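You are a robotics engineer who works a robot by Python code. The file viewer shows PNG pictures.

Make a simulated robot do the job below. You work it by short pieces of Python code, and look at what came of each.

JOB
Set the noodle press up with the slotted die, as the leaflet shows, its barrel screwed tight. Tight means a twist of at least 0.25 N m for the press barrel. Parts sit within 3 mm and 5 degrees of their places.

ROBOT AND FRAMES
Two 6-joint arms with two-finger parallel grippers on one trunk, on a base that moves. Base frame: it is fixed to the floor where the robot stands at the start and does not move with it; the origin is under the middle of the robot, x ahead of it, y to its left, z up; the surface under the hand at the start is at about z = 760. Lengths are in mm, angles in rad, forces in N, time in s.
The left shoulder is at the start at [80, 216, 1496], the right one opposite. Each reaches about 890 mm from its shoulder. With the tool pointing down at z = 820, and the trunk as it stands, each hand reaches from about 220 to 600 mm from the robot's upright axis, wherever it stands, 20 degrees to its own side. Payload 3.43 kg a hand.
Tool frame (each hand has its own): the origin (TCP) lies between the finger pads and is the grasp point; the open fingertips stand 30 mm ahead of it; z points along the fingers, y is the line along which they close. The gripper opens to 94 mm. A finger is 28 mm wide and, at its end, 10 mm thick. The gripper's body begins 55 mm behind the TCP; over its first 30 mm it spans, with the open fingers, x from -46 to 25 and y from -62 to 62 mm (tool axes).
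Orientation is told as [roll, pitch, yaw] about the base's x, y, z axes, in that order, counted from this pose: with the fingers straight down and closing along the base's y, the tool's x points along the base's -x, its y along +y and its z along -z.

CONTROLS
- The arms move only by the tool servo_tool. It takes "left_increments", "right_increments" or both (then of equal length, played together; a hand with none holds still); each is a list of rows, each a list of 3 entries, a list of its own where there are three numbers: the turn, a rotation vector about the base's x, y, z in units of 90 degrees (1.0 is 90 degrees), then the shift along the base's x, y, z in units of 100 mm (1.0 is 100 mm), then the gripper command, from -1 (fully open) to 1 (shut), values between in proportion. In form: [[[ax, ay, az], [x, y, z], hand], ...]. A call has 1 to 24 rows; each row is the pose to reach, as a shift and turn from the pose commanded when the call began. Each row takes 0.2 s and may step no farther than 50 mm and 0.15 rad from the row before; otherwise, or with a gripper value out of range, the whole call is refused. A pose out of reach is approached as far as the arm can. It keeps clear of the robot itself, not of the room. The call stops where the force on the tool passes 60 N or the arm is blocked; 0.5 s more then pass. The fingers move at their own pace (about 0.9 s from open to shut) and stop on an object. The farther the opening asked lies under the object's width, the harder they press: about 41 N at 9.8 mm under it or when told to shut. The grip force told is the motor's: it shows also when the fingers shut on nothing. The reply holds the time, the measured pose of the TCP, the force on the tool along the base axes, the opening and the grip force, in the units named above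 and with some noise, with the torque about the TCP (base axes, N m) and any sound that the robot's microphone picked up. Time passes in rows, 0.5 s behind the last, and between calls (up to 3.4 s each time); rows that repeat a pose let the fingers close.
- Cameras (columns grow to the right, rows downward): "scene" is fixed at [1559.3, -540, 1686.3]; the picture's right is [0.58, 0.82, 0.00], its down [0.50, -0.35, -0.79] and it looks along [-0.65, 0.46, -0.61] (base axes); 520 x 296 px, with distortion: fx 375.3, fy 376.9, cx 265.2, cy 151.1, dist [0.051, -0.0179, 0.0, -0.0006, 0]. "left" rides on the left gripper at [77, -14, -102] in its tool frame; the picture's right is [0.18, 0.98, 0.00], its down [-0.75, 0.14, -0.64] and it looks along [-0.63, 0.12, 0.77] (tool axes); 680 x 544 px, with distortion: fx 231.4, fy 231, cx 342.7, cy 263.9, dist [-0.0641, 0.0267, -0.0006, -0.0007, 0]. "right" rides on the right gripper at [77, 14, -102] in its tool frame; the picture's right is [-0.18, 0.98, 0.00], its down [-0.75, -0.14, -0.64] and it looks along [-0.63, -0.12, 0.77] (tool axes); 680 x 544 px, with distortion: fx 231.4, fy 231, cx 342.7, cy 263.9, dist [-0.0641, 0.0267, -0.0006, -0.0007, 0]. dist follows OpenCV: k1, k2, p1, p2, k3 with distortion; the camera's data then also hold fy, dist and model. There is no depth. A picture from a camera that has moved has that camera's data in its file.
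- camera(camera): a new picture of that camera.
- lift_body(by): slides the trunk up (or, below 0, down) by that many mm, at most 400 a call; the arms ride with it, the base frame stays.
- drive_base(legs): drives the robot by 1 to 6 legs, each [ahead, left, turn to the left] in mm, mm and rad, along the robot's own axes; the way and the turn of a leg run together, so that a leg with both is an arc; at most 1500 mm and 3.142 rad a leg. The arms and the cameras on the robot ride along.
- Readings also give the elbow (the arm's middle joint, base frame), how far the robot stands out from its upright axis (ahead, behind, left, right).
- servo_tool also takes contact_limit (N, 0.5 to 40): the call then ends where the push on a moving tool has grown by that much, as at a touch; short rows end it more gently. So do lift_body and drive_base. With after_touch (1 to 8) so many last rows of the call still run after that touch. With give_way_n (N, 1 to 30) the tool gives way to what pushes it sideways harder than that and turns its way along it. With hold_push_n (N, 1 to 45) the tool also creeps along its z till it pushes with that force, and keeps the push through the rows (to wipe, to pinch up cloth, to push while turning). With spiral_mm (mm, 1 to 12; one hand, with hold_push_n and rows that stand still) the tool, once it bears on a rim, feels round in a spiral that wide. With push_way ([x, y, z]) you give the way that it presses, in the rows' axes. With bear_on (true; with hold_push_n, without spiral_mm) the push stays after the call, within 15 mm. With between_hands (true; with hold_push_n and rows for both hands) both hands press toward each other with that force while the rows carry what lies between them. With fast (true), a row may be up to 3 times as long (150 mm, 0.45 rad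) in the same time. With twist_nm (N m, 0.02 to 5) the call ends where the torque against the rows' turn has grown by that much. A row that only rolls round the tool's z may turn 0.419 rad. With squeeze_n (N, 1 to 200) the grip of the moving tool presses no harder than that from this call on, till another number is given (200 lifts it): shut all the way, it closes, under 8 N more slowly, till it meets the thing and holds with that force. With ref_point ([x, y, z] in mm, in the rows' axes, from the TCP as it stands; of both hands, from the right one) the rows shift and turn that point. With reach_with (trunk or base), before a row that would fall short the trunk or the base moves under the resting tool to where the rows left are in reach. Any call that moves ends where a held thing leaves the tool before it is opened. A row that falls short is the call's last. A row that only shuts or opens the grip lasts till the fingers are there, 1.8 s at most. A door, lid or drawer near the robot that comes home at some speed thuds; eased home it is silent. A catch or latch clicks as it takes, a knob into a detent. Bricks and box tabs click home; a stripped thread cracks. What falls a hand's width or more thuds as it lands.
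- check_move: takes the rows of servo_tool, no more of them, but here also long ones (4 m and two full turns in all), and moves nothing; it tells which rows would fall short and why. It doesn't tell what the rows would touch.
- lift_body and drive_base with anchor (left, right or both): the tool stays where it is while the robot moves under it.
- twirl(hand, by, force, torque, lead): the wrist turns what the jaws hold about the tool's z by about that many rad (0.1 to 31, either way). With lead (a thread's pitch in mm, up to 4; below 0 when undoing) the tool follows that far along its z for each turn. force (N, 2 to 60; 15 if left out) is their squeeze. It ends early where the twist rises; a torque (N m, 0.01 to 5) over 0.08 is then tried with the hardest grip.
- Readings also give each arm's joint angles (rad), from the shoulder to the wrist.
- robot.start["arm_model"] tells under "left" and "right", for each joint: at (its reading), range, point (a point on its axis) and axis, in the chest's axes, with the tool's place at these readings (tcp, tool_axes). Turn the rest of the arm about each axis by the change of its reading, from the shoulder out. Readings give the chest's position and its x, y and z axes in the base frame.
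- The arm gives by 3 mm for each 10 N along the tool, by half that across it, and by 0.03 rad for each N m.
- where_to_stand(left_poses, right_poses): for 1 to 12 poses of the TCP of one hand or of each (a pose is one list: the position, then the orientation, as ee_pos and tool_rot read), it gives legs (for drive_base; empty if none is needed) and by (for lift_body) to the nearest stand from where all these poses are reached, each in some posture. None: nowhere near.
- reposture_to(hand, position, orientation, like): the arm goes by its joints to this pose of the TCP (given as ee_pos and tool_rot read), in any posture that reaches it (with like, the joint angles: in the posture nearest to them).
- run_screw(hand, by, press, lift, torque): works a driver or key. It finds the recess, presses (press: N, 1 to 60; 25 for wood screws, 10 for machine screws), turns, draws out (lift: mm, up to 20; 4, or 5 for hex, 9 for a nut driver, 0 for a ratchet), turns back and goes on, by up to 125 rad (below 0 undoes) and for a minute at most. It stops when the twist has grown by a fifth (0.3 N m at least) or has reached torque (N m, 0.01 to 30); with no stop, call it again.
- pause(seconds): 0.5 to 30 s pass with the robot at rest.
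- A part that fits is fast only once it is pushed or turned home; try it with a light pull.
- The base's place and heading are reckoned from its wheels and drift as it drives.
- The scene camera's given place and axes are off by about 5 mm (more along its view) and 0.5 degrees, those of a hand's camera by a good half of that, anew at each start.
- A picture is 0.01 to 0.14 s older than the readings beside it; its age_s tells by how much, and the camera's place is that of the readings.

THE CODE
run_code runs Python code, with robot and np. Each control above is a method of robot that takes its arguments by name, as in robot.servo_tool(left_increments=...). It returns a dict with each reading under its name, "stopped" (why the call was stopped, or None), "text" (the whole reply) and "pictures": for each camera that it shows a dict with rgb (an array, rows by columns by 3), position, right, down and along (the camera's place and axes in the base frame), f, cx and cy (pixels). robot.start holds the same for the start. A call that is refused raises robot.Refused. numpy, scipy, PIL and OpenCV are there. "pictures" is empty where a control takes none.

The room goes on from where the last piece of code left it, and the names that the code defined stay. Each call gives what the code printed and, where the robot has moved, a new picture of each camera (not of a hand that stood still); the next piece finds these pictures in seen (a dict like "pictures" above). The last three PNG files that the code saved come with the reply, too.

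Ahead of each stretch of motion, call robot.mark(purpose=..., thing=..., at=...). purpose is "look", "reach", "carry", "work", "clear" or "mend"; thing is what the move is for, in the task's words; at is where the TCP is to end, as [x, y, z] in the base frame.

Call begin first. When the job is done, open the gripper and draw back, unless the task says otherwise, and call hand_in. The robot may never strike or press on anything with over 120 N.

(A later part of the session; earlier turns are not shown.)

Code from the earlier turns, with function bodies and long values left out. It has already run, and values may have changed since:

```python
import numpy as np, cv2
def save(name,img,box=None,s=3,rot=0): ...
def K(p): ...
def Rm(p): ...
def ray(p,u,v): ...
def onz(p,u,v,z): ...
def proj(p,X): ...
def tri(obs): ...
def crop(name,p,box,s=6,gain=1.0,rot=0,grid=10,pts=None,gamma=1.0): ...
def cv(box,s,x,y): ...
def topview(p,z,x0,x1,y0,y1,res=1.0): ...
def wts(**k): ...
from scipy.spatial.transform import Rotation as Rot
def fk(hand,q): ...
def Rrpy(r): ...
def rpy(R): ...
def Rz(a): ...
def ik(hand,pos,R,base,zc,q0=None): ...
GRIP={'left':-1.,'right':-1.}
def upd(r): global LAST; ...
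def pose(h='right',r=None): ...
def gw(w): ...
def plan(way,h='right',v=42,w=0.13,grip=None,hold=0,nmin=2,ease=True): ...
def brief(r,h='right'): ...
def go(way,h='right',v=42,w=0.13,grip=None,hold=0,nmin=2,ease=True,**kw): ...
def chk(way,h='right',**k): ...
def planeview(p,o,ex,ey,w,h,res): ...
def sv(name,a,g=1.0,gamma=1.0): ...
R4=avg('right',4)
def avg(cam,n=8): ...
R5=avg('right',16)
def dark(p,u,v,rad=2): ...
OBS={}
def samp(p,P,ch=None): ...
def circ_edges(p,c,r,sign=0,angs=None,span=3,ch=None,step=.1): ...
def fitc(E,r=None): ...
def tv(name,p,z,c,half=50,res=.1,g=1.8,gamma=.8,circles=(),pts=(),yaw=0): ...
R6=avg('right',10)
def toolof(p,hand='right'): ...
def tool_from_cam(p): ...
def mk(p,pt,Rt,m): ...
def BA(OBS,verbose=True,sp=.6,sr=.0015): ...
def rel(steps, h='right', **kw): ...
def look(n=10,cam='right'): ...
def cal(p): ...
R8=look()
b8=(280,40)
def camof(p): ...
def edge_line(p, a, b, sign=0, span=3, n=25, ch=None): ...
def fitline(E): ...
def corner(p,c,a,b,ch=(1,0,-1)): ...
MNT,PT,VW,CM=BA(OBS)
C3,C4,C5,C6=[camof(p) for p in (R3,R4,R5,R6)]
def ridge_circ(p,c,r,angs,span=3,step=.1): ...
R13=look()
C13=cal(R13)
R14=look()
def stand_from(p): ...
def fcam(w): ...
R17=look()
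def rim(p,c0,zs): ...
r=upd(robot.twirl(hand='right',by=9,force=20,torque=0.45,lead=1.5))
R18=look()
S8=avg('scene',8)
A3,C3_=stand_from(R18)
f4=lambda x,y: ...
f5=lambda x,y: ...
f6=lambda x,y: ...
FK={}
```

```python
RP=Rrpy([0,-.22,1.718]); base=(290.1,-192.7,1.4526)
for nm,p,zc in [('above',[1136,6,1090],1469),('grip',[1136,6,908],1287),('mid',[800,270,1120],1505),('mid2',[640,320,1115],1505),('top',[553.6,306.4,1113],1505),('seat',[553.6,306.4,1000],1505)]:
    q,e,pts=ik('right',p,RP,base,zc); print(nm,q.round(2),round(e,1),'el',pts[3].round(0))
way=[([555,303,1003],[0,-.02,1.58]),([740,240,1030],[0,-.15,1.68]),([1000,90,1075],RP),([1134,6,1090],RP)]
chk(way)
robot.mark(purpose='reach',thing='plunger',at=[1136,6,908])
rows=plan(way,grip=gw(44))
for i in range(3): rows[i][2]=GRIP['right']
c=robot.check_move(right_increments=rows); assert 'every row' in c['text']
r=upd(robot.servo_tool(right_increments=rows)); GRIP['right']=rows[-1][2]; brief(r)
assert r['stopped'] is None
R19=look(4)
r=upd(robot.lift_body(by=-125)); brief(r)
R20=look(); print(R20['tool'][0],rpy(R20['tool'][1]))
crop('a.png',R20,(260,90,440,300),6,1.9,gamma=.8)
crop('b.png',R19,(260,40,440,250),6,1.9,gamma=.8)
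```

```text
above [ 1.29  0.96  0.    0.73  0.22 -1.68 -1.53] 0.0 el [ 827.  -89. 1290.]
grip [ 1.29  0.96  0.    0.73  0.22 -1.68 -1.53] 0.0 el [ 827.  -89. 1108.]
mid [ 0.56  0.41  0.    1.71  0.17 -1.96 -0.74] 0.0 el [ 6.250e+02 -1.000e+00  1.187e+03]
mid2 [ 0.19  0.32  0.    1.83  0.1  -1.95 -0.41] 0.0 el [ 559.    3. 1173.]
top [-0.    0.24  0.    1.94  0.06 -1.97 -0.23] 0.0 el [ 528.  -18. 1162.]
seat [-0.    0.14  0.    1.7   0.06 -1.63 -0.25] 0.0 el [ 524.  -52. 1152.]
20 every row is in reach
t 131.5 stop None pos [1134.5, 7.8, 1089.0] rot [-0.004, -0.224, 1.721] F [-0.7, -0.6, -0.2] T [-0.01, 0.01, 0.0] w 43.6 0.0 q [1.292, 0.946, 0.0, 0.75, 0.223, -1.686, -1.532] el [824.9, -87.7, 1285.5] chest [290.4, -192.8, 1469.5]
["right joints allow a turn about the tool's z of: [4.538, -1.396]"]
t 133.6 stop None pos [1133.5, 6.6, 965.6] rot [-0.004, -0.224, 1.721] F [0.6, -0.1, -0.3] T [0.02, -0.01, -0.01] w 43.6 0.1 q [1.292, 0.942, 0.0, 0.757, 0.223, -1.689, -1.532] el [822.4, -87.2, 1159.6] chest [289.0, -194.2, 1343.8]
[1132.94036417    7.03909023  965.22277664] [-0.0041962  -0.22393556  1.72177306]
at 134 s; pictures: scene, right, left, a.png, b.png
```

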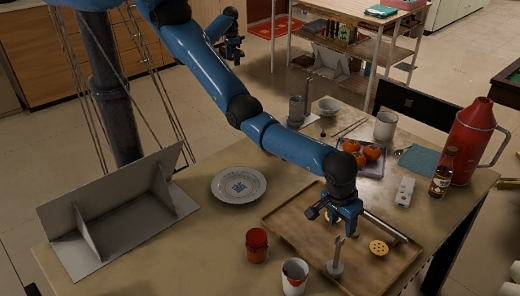

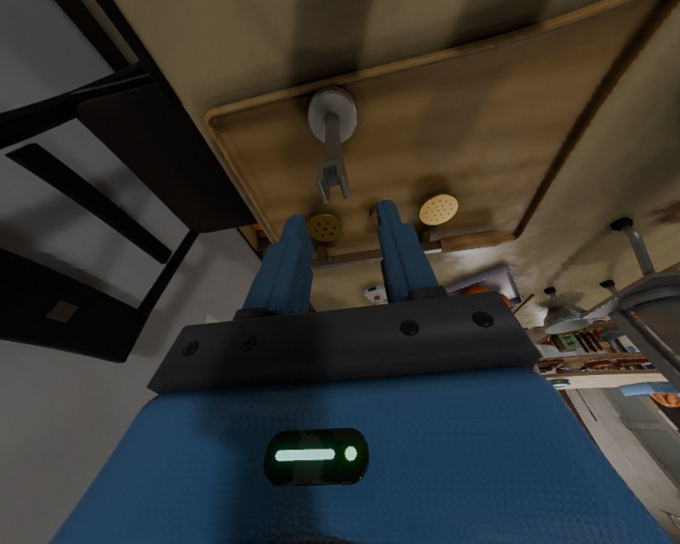

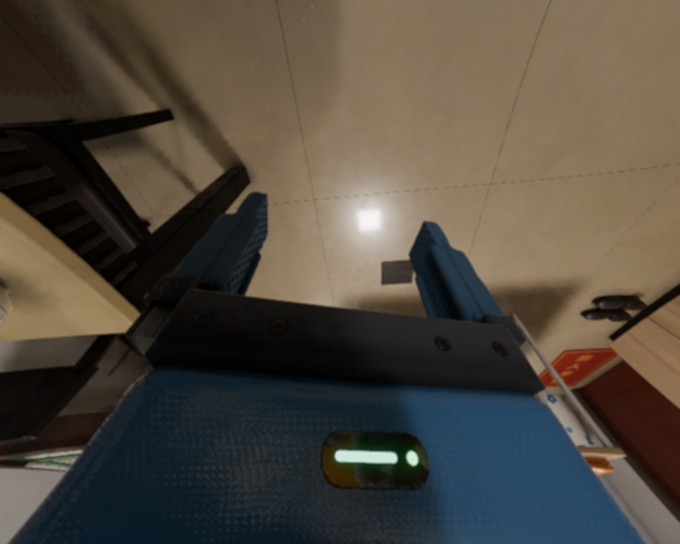

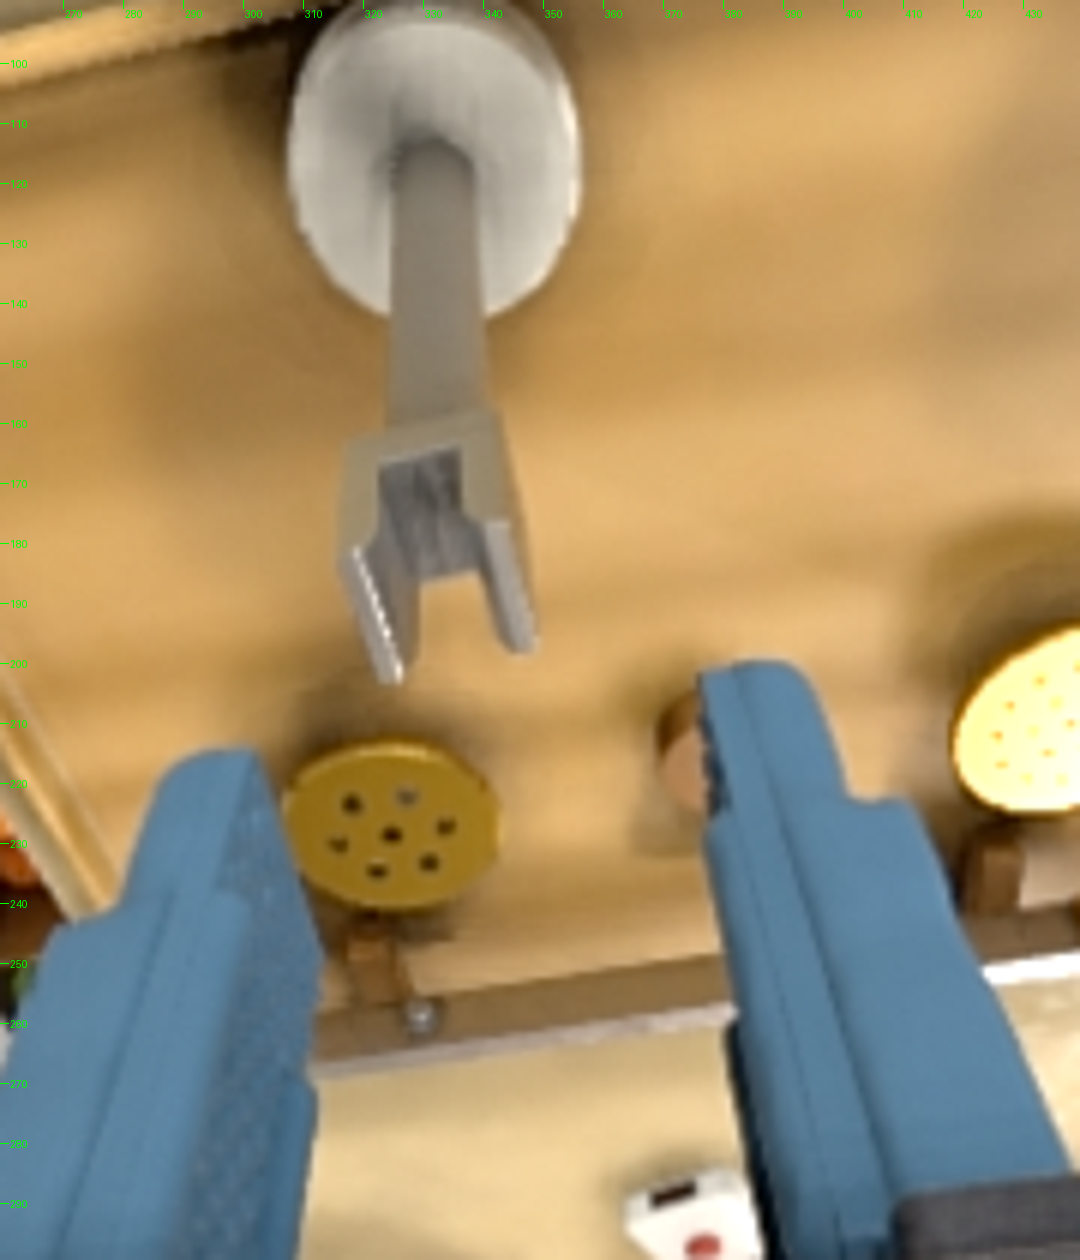

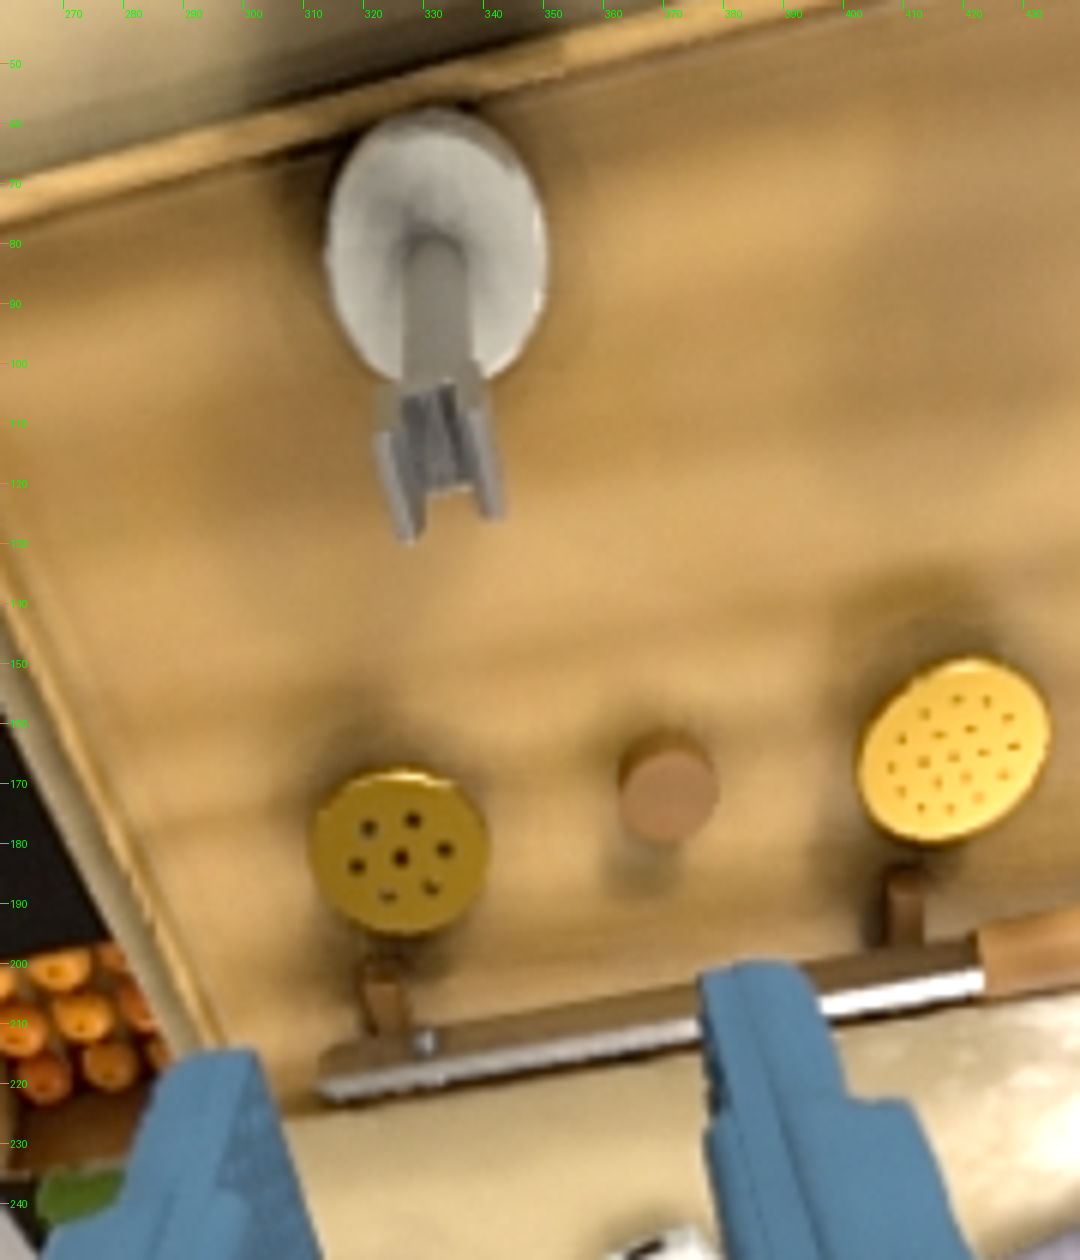

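```python
for p in (R19,R20,R13,R14):
    C=cal(p)
    for k in (['hole c','h1','h4','h5','h6','fine c'] if p is R19 or p is R20 else ['fine c','f1','f4']):
        if p is R19 and k in('h4',): continue
        u0=proj(C,PT[k])[0]; u=dark(p,*dark(p,*u0,2),2 if k[0]=='h' else 1); print(k,(np.array(u)-u0).round(1),end='; ')
        OBS[k].append((p,*u))
    print()
g20=lambda x,y:(R20,*cv((260,90),6,x,y)); g19=lambda x,y:(R19,*cv((260,40),6,x,y))
OBS['k1']=[(R5,*cv((110,295),14,128,660)),(R4,*cv((220,155),14,125,768)),g20(508,517)]
OBS['k2']=[(R5,*cv((110,295),14,438,605)),(R4,*cv((220,155),14,297,738)),g20(538,651),g19(508,519)]
OBS['k3']=[(R5,*cv((110,295),14,400,842)),(R4,*cv((220,155),14,220,928)),g20(341,550),g19(372,436)]
OBS['k4']=[(R5,*cv((110,295),14,732,810)),(R4,*cv((220,155),14,385,895)),g20(382,686),g19(398,544)]
# post & plate from the reversed view
OBS['pD']=[(R17,*cv((270,0),6,130,121)),(R8,*cv(b8,3.5,938,560))]
OBS.pop('pD')
MNT,PT,VW,CM=BA(OBS)
for k in ('k1','k2','k3','k4','hole c','fine c','pA','pC'): print(k,PT[k].round(1))
C20=camof(R20)
tv('a.png',C20,909.5,[1136,6.3],20,.04,g=1.9,yaw=.147)
tv('b.png',C20,786,[1136,6.3],40,.08,g=1.9,yaw=.147,circles=[(1136,6.3,25)])
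tv('c.png',C20,891,[1136,6.3],20,.04,g=1.9,yaw=.147)
```

```text
hole c [-1.2 -1.1]; h1 [-0.6 -0.5]; h5 [-1.3 -1.1]; h6 [-1.5 -1.1]; fine c [-0.1 -0.2]; 
hole c [-1.4 -1.4]; h1 [-0.6 -0.4]; h4 [-1.6 -1.4]; h5 [-1.6 -1.5]; h6 [-1.7 -1.4]; fine c [ 0.1 -0.7]; 
fine c [-0.1  1. ]; f1 [0.5 1. ]; f4 [0.5 1.3]; 
fine c [-0.2  0.8]; f1 [0.3 1.2]; f4 [0.6 1.2]; 
mount [0.0013 0.0001 0.0043] [-1.86  0.43  3.29] sd [0.0018 0.0017 0.0015] [0.62 0.28 0.85] fing [ 1.1  13.58 29.95] rms 0.6
 view 0 [1075.9  147.7  890.2] [ 0.3 -0.5  0.3] [-0.0008  0.0004  0.0009]
 view 1 [1009.5  124.1 1086.1] [ 0.4 -0.1 -0.1] [-0.0002 -0.0004  0.0003]
 view 2 [1074.9  148.  1085. ] [ 0.2 -0.   1. ] [ 0.0003 -0.0014 -0.0004]
 view 3 [1075.4  148.7  814.6] [-0.1  0.3  0. ] [ 0.      0.0001 -0.0005]
 view 4 [1077.4  148.7  808. ] [-0.   0.  -0.1] [-0.      0.0001  0.0002]
 view 5 [1133.8    7.7 1088.9] [-0.4 -0.2 -0.2] [ 0.0003 -0.0004 -0.0005]
 view 6 [1133.2    7.7  964.7] [ 0.3  0.6 -0.5] [-0.0005  0.0007 -0.0001]
 view 7 [1019.8    5.6  925.6] [-0.3 -0.1 -0.2] [-0.0002  0.0002  0.0003]
 view 8 [1020.8    5.1  879.5] [-0.2  0.  -0. ] [-0.      0.0001  0.0002]
 view 9 [686.7 279.6 988. ] [-0.  -0.9 -0.1] [-0.0003 -0.0001 -0.0005]
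 view 10 [549.3 304.5 952.3] [-0.1  0.8 -0.1] [ 0.0002  0.0001 -0.0004]
 view 11 [555.5 304.9 898.3] [0.2 0.1 0.2] [-0.0001 -0.0001  0.0017]
k1 [1129.9   -4.7  907.7]
k2 [1126.4   13.   907.6]
k3 [1147.9   -1.9  907.9]
k4 [1145.2   16.7  907.6]
hole c [1158.4  160.5  783.7]
fine c [990.5 133.  783.4]
pA [615.7 235.9 850.1]
pC [517.4 219.5 848.9]
at 134 s; pictures: a.png, b.png, c.png
```

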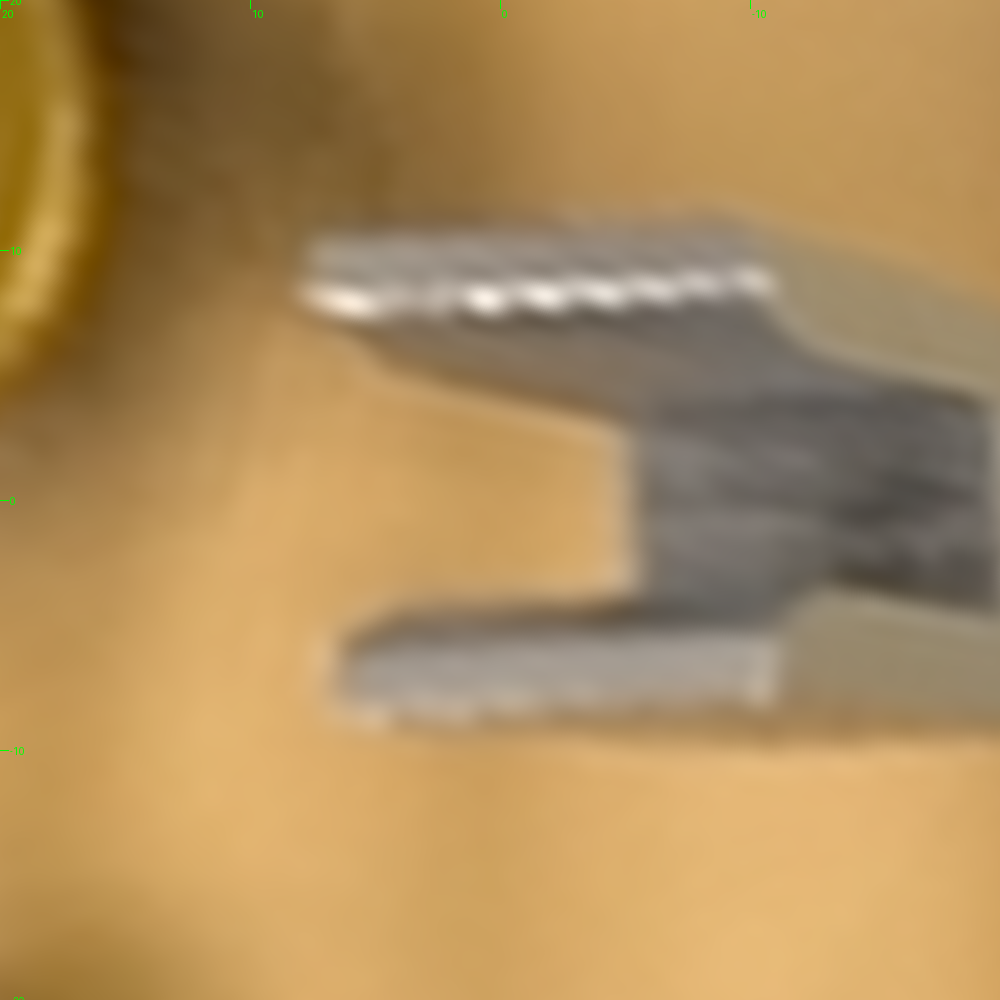

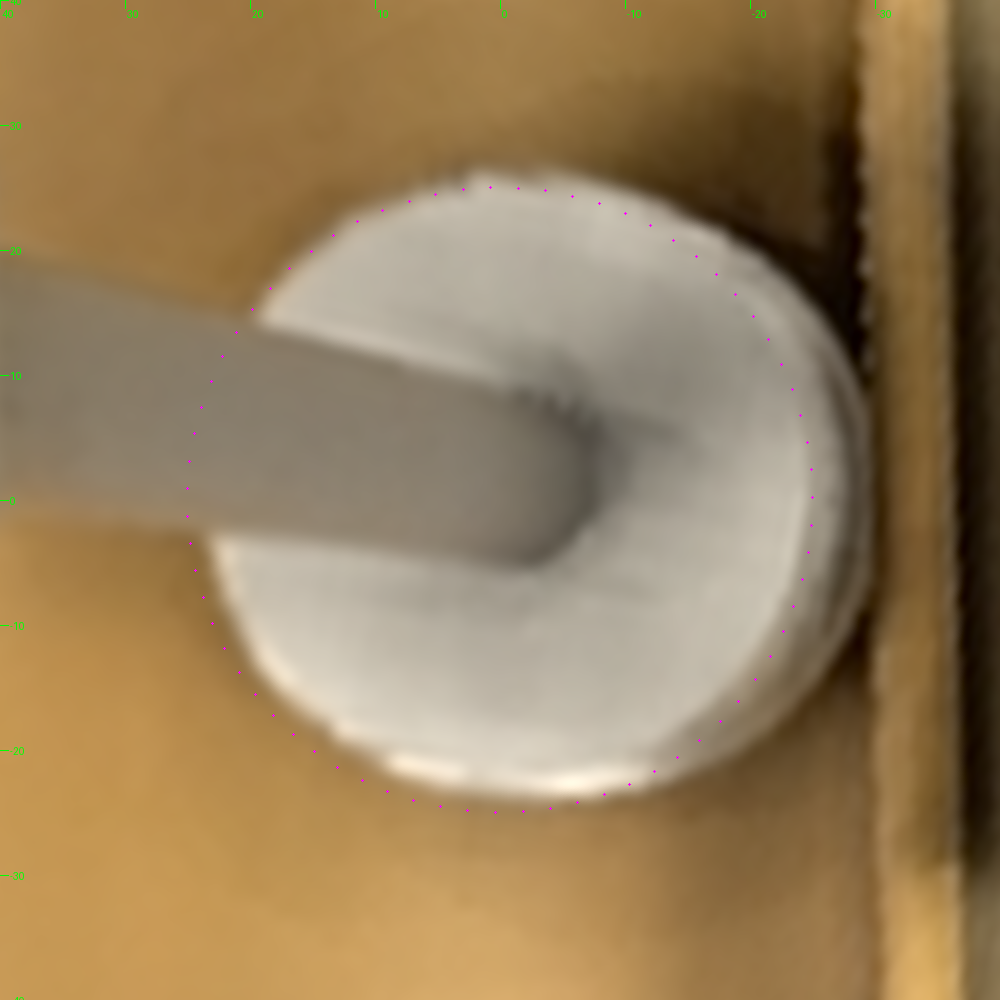

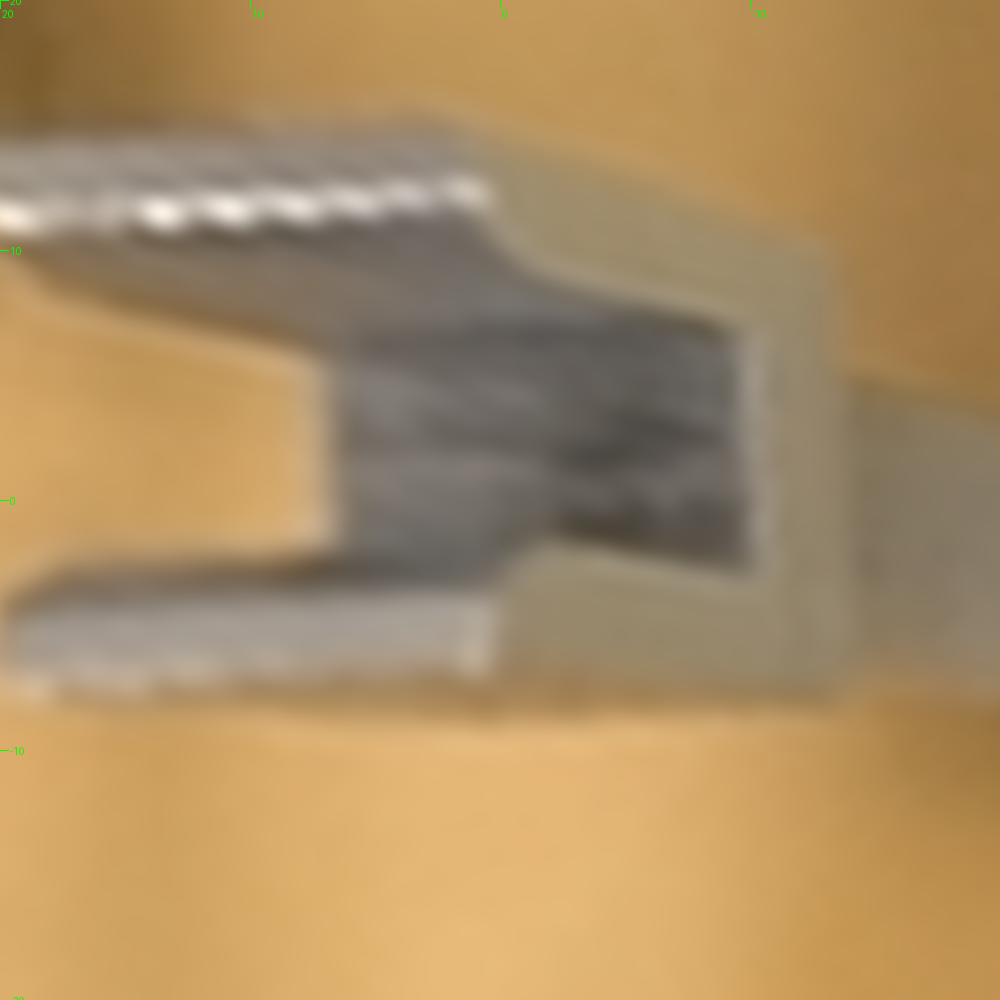

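```python
robot.mark(purpose='reach',thing='plunger',at=[1137.3,5.6,906])
r=upd(robot.lift_body(by=-58)); brief(r)
R21=look(6); pc,Rc=R21['tool']; C21=cal(R21); print(pc)
d=np.array([1137.3,5.6,906])-pc; w=Rot.from_matrix(Rrpy([0,-.222,1.745])@Rc.T).as_rotvec(); print(d,w)
crop('a.png',R21,(280,150,410,290),8,1.9,gamma=.8,pts=proj(C21,[PT[k] for k in ('k1','k2','k3','k4')]))
```

```text
t 134.9 stop None pos [1133.7, 8.1, 908.4] rot [-0.006, -0.221, 1.724] F [-0.4, -0.4, 0.3] T [0.0, 0.0, 0.02] w 43.6 0.2 q [1.292, 0.942, 0.0, 0.757, 0.223, -1.691, -1.531] el [824.1, -88.1, 1103.2] chest [289.2, -193.4, 1285.8]
[1132.90660464    8.85090626  907.72644481]
[ 4.39339536 -3.25090626 -1.72644481] [-0.00079264  0.00547944  0.02359374]
at 135 s; pictures: scene, right, left, a.png
```

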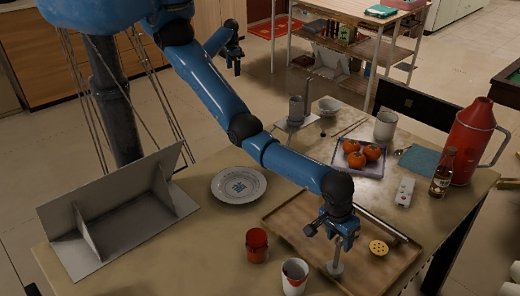

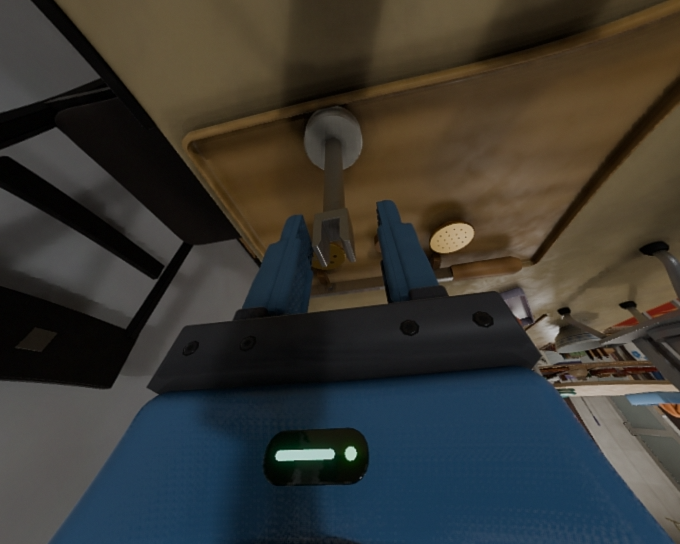

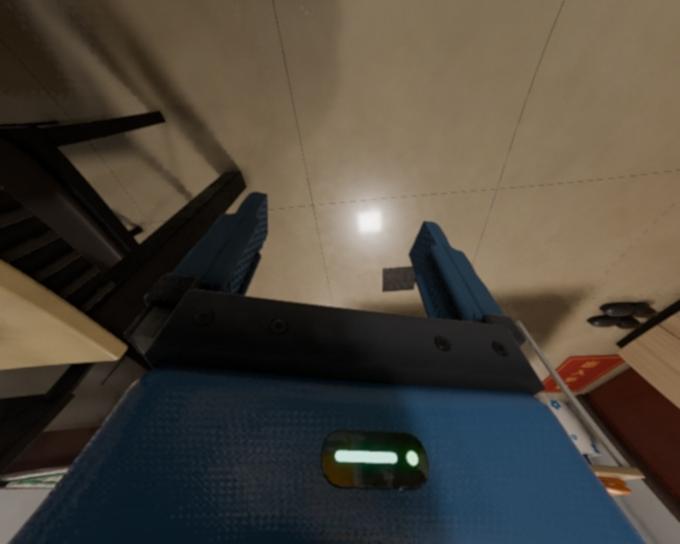

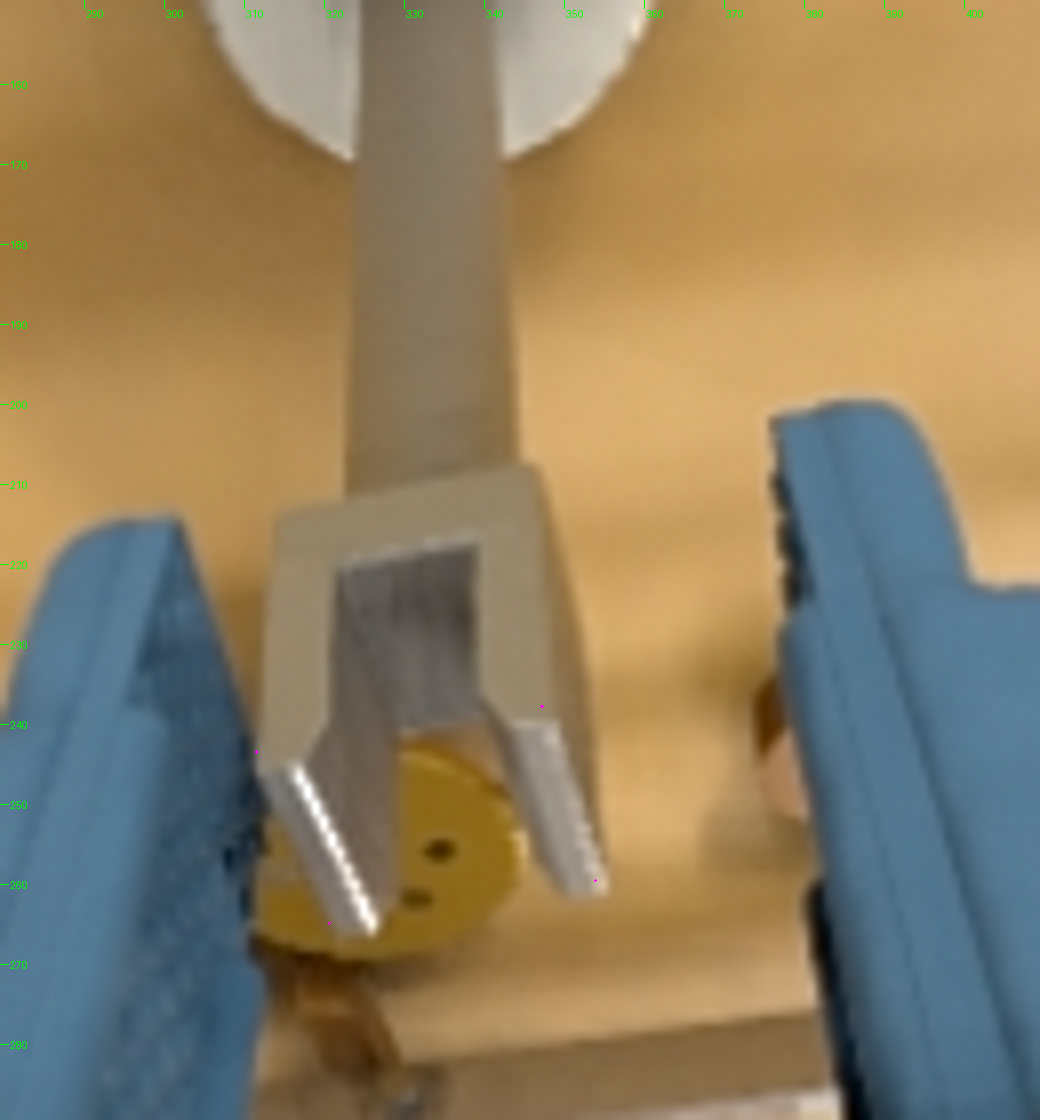

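```python
d=np.array([3.8,-2.3,-1.5])
r=rel([(d*.6,w*.6,gw(38)),(d,w,gw(30)),(d,w,gw(26)),(d,w,gw(26)),(d,w,1),(d,w,1)],squeeze_n=30)
R22=look(); print(R22['tool'][0],rpy(R22['tool'][1])); C22=cal(R22)
crop('a.png',R22,(280,90,410,290),6,1.9,gamma=.8)
```

```text
t 137.1 stop None pos [1137.2, 3.9, 904.4] rot [0.005, -0.224, 1.743] F [-0.5, -0.1, 0.4] T [0.0, 0.1, -0.02] w 23.2 24.2 q [1.297, 0.979, 0.0, 0.679, 0.225, -1.665, -1.567] el [831.4, -87.1, 1112.6] chest [289.2, -193.4, 1285.8]
["right joints allow a turn about the tool's z of: [4.538, -1.396]"]
[1137.03616751    4.86402058  903.7677241 ] [ 0.00550215 -0.2240989   1.74264125]
at 137 s; pictures: scene, right, a.png
```

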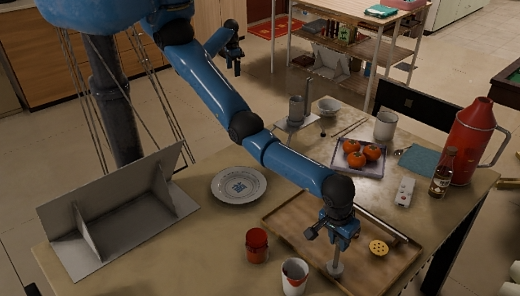

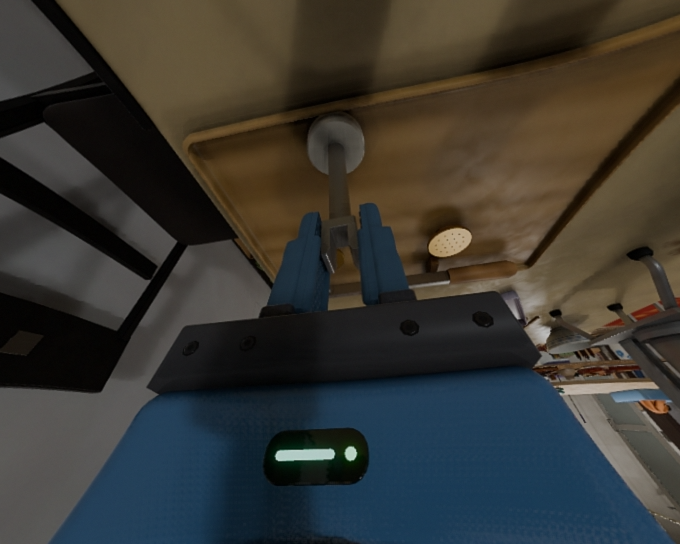

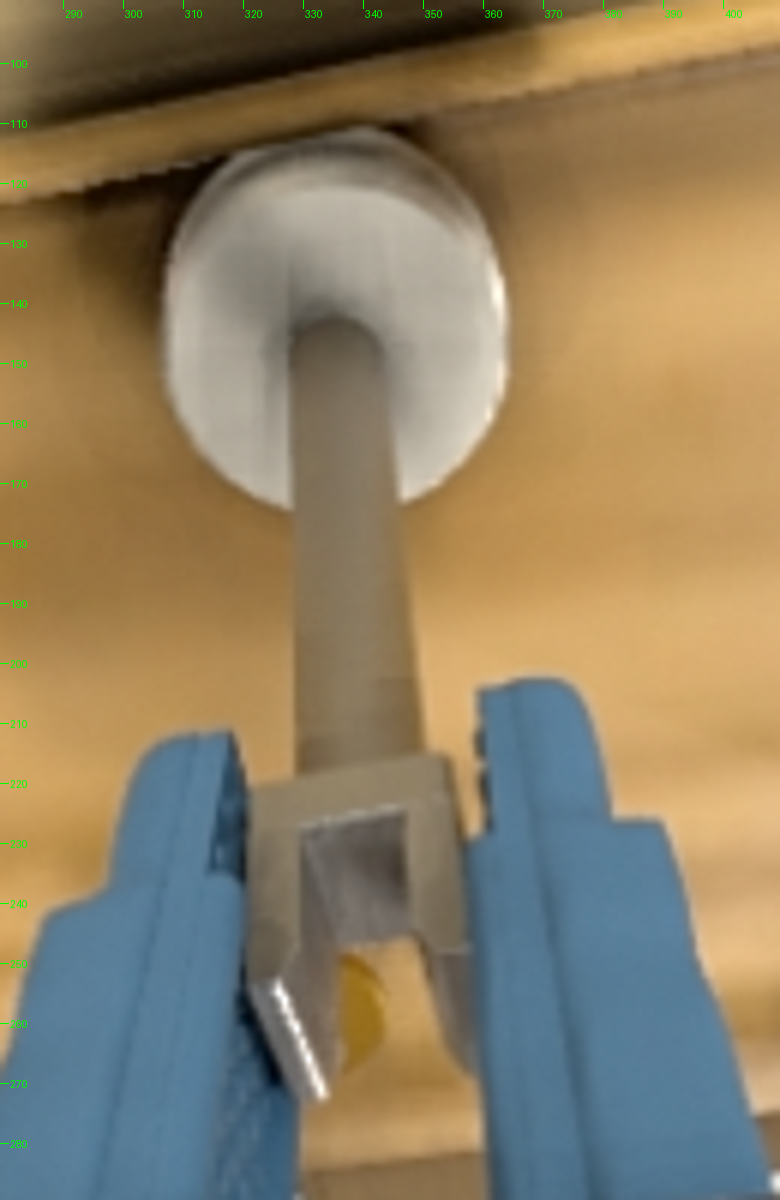

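```python
r=upd(robot.pause(seconds=0.6)); brief(r)
R23=look(16)
ct=mk(R23,np.zeros(3),np.eye(3),MNT); hw=r['right_width']/2
pts=[[14,s*hw,z] for s in(-1,1) for z in (30,20,10,0,-10,-20,-30)]
crop('a.png',R23,(300,195,390,315),10,2.3,gamma=.8,pts=proj(ct,pts),grid=5)
crop('b.png',R21,(280,195,420,320),9,2.3,gamma=.8,grid=5)
crop('c.png',R17,(230,195,320,330),9,2.6,gamma=.7,grid=5)
```

```text
t 137.7 stop None pos [1137.2, 3.8, 904.4] rot [0.005, -0.224, 1.743] F [0.0, 1.1, -0.7] T [0.03, 0.12, -0.03] w 23.2 24.6 q [1.297, 0.977, 0.0, 0.681, 0.223, -1.665, -1.567] el [831.4, -87.1, 1112.6] chest [289.2, -193.4, 1285.8]
at 138 s; pictures: scene, a.png, b.png, c.png
```

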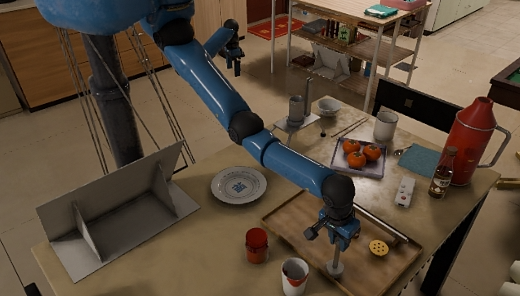

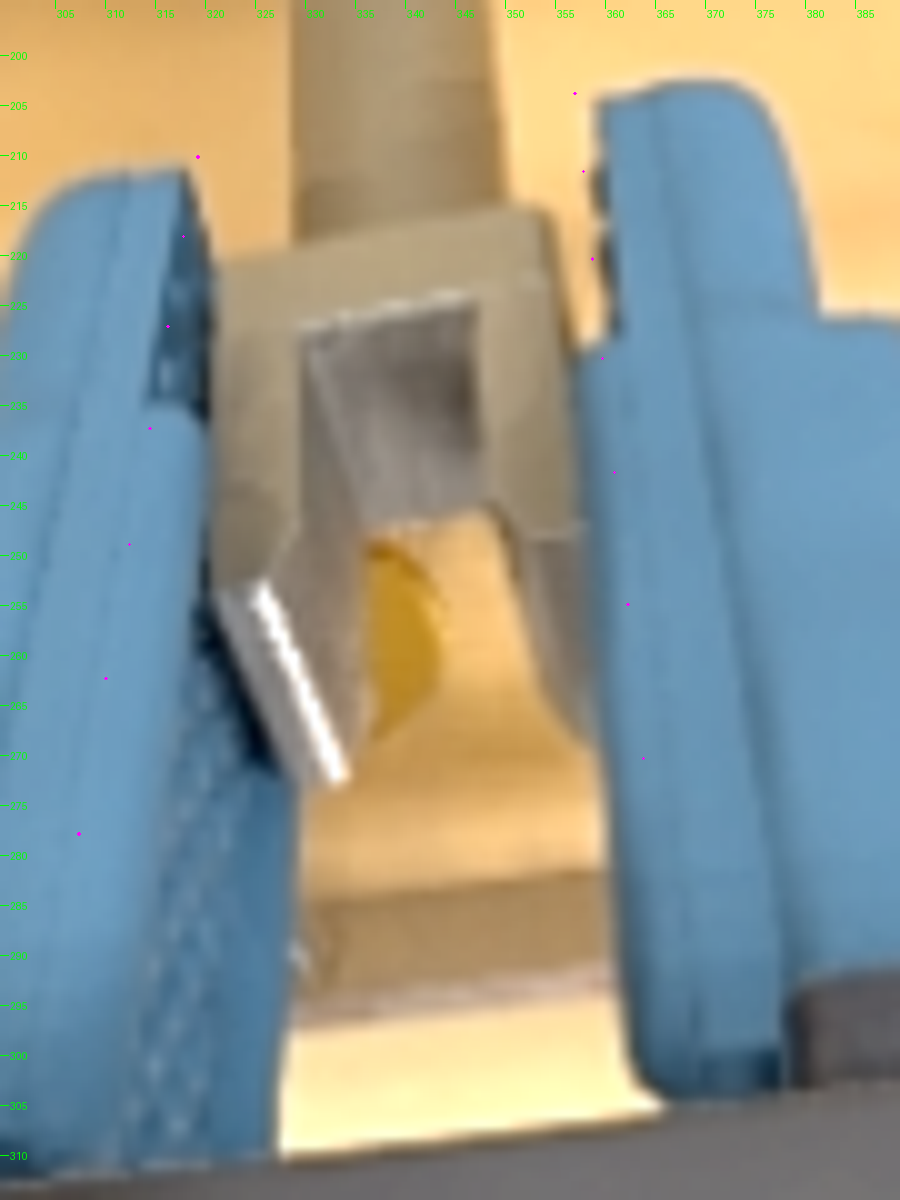

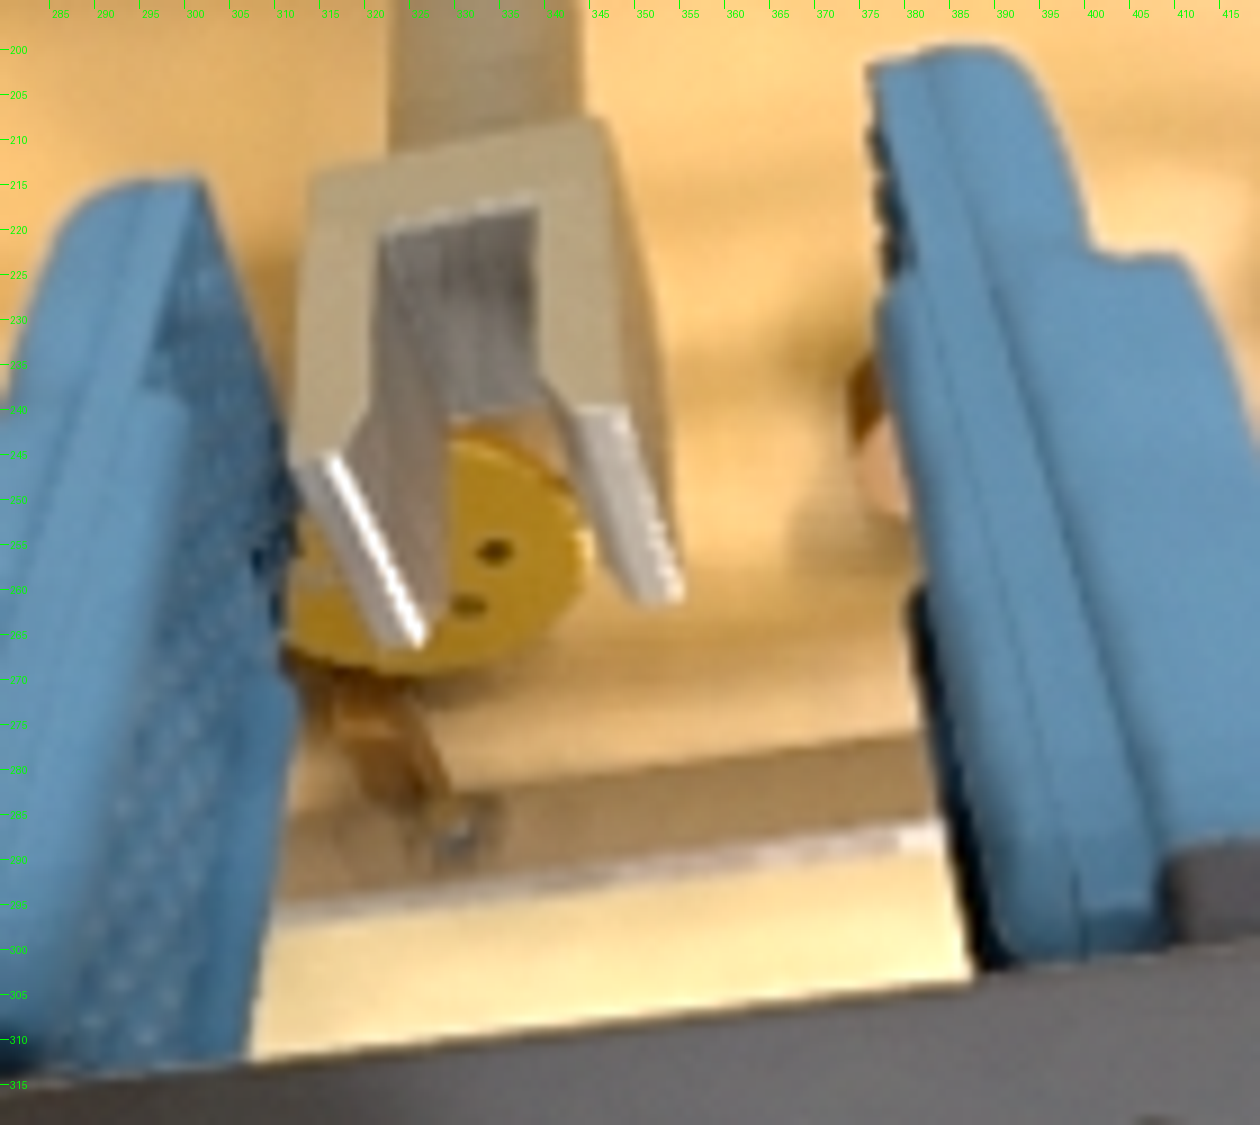

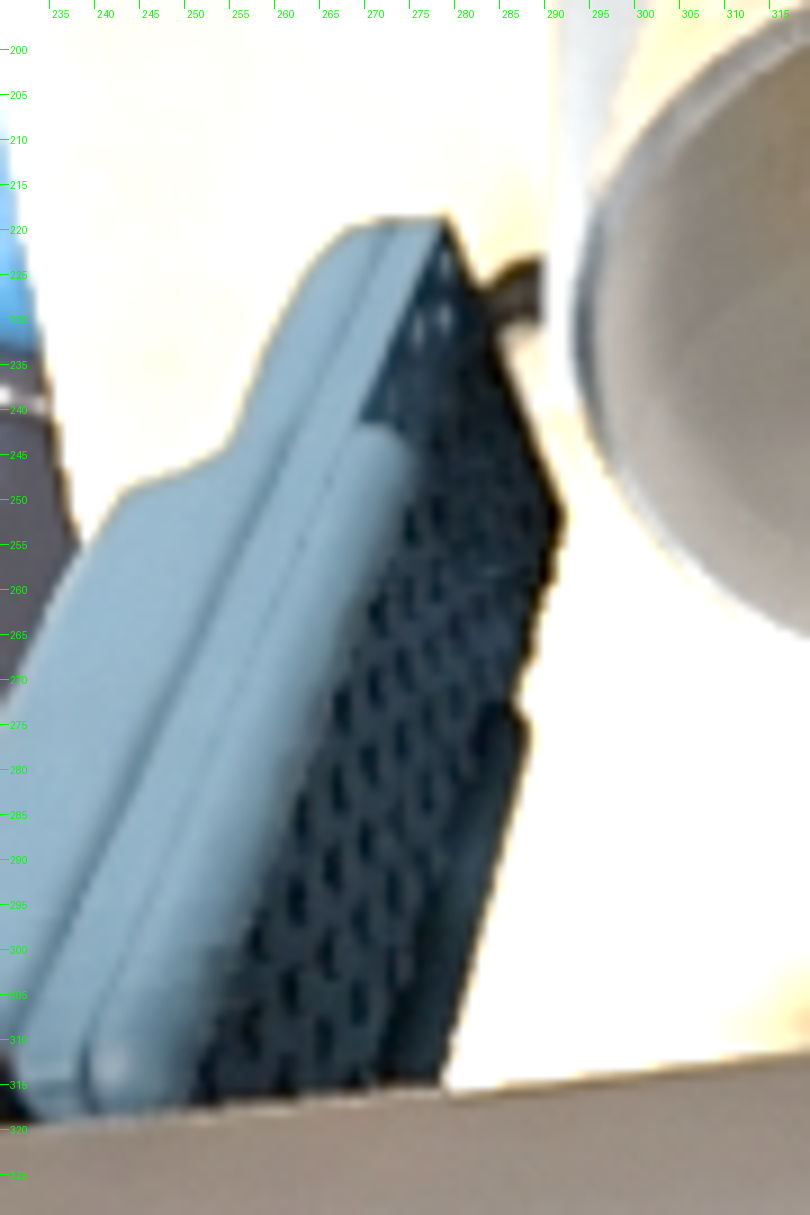

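```python
RP=Rrpy([0,-.27,1.745]); u=np.array([np.cos(1.745),np.sin(1.745),0])
tgt=np.array([1137.0,6.2,913.8])-5.2*u
for nm,p,zc in [('grip',tgt,1286),('top',[554.4,301.2,1120],1505),('mid',[800,270,1128],1505)]:
    q,e,pts=ik('right',p,RP,base,zc); print(nm,q.round(2),round(e,1))
pc,Rc=R23['tool']; d=tgt-pc; w=Rot.from_matrix(RP@Rc.T).as_rotvec(); print(d,w)
robot.mark(purpose='mend',thing='plunger',at=list(tgt))
z3=np.zeros(3)
r=rel([(z3,None,gw(34)),(d*.5,w*.5,gw(34)),(d,w,gw(32)),(d,w,gw(28)),(d,w,1),(d,w,1)],squeeze_n=30)
R24=look(); print(R24['tool'][0],rpy(R24['tool'][1])); C24=cal(R24)
crop('a.png',R24,(280,90,410,290),6,1.9,gamma=.8)
```

```text
grip [ 1.32  0.97  0.    0.72  0.27 -1.69 -1.58] 0.0
top [ 0.01  0.21  0.    2.    0.09 -1.95 -0.26] 0.0
mid [ 0.58  0.4   0.    1.74  0.22 -1.95 -0.77] 0.0
[ 0.88629522 -3.67966819 10.04024312] [0.04620956 0.00279793 0.0011785 ]
t 141.2 stop None pos [1138.0, 1.1, 915.2] rot [0.0, -0.271, 1.745] F [-0.4, 1.8, 0.3] T [0.02, -0.03, 0.01] w 19.5 24.3 q [1.318, 0.981, 0.0, 0.702, 0.272, -1.689, -1.58] el [831.7, -95.0, 1113.6] chest [289.2, -193.3, 1285.8]
["right joints allow a turn about the tool's z of: [4.538, -1.396]"]
[1138.62203362    1.58266903  914.94076717] [-1.67415551e-04 -2.71434000e-01  1.74470701e+00]
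at 141 s; pictures: scene, right, a.png
```

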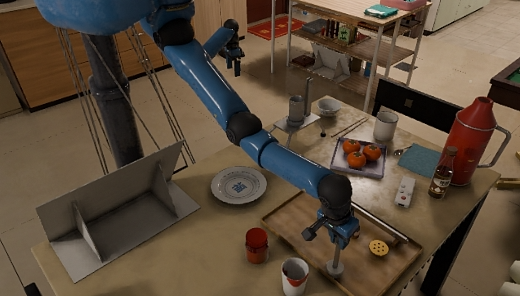

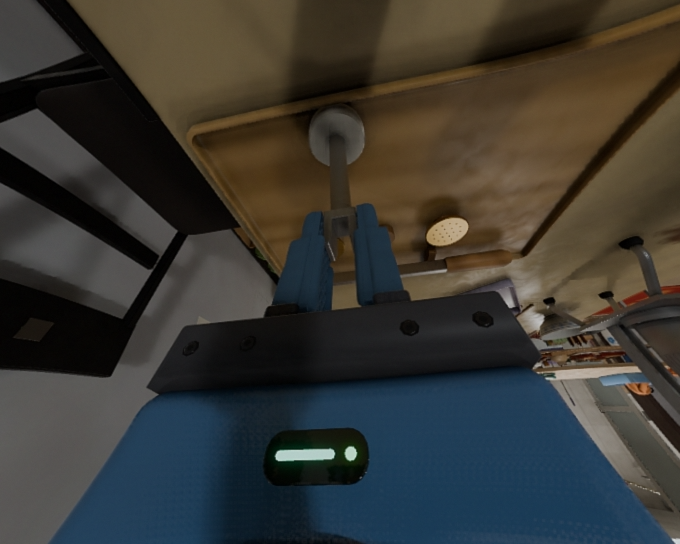

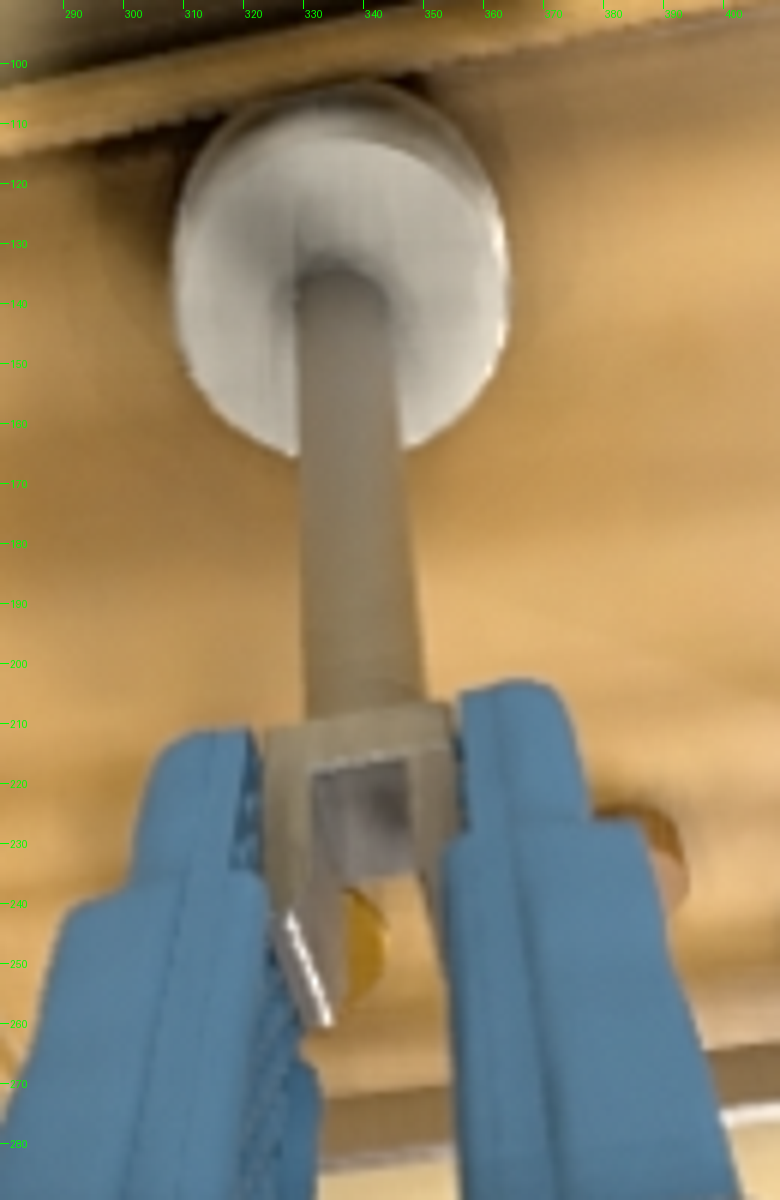

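```python
robot.mark(purpose='carry',thing='plunger',at=[554.5,302,1008])
r=upd(robot.lift_body(by=220)); brief(r)
assert r['stopped'] is None and r['right_width']>17
R25=look(4)
RP2=Rrpy([0,-.271,1.735]); u=np.array([np.cos(1.735),np.sin(1.735),0])
t1=np.array([553.7,306.8,1126])-4.8*u
way=[([850,225,1132],RP2),([660,298,1128],RP2),(t1,RP2)]
chk(way,v=38)
r=go(way,v=38,hold=1)
R26=look(); print(R26['tool'][0],rpy(R26['tool'][1])); C26=cal(R26)
crop('a.png',R26,(280,70,410,290),6,1.9,gamma=.8)
S9=avg('scene',8); crop('b.png',S9,(260,10,340,140),9,1.8,gamma=.8)
```

```text
t 144.7 stop None pos [1139.8, 1.2, 1135.1] rot [0.004, -0.268, 1.743] F [0.4, -1.1, -3.0] T [-0.03, 0.0, -0.02] w 19.5 24.2 q [1.316, 0.981, 0.0, 0.703, 0.271, -1.693, -1.578] el [830.2, -94.8, 1331.5] chest [289.7, -193.2, 1505.5]
20 every row is in reach
t 149.2 stop None pos [551.8, 302.1, 1125.8] rot [-0.007, -0.268, 1.735] F [0.1, -1.1, -1.6] T [0.02, -0.01, -0.02] w 19.5 24.1 q [0.002, 0.225, 0.0, 2.005, 0.073, -1.969, -0.246] el [525.9, -24.4, 1162.9] chest [287.8, -192.8, 1504.1]
["right joints allow a turn about the tool's z of: [3.142, -2.618]"]
[ 551.32566432  302.32468209 1125.73458847] [-0.00693725 -0.2684406   1.73528853]
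at 149 s; pictures: scene, right, left, a.png, b.png
```

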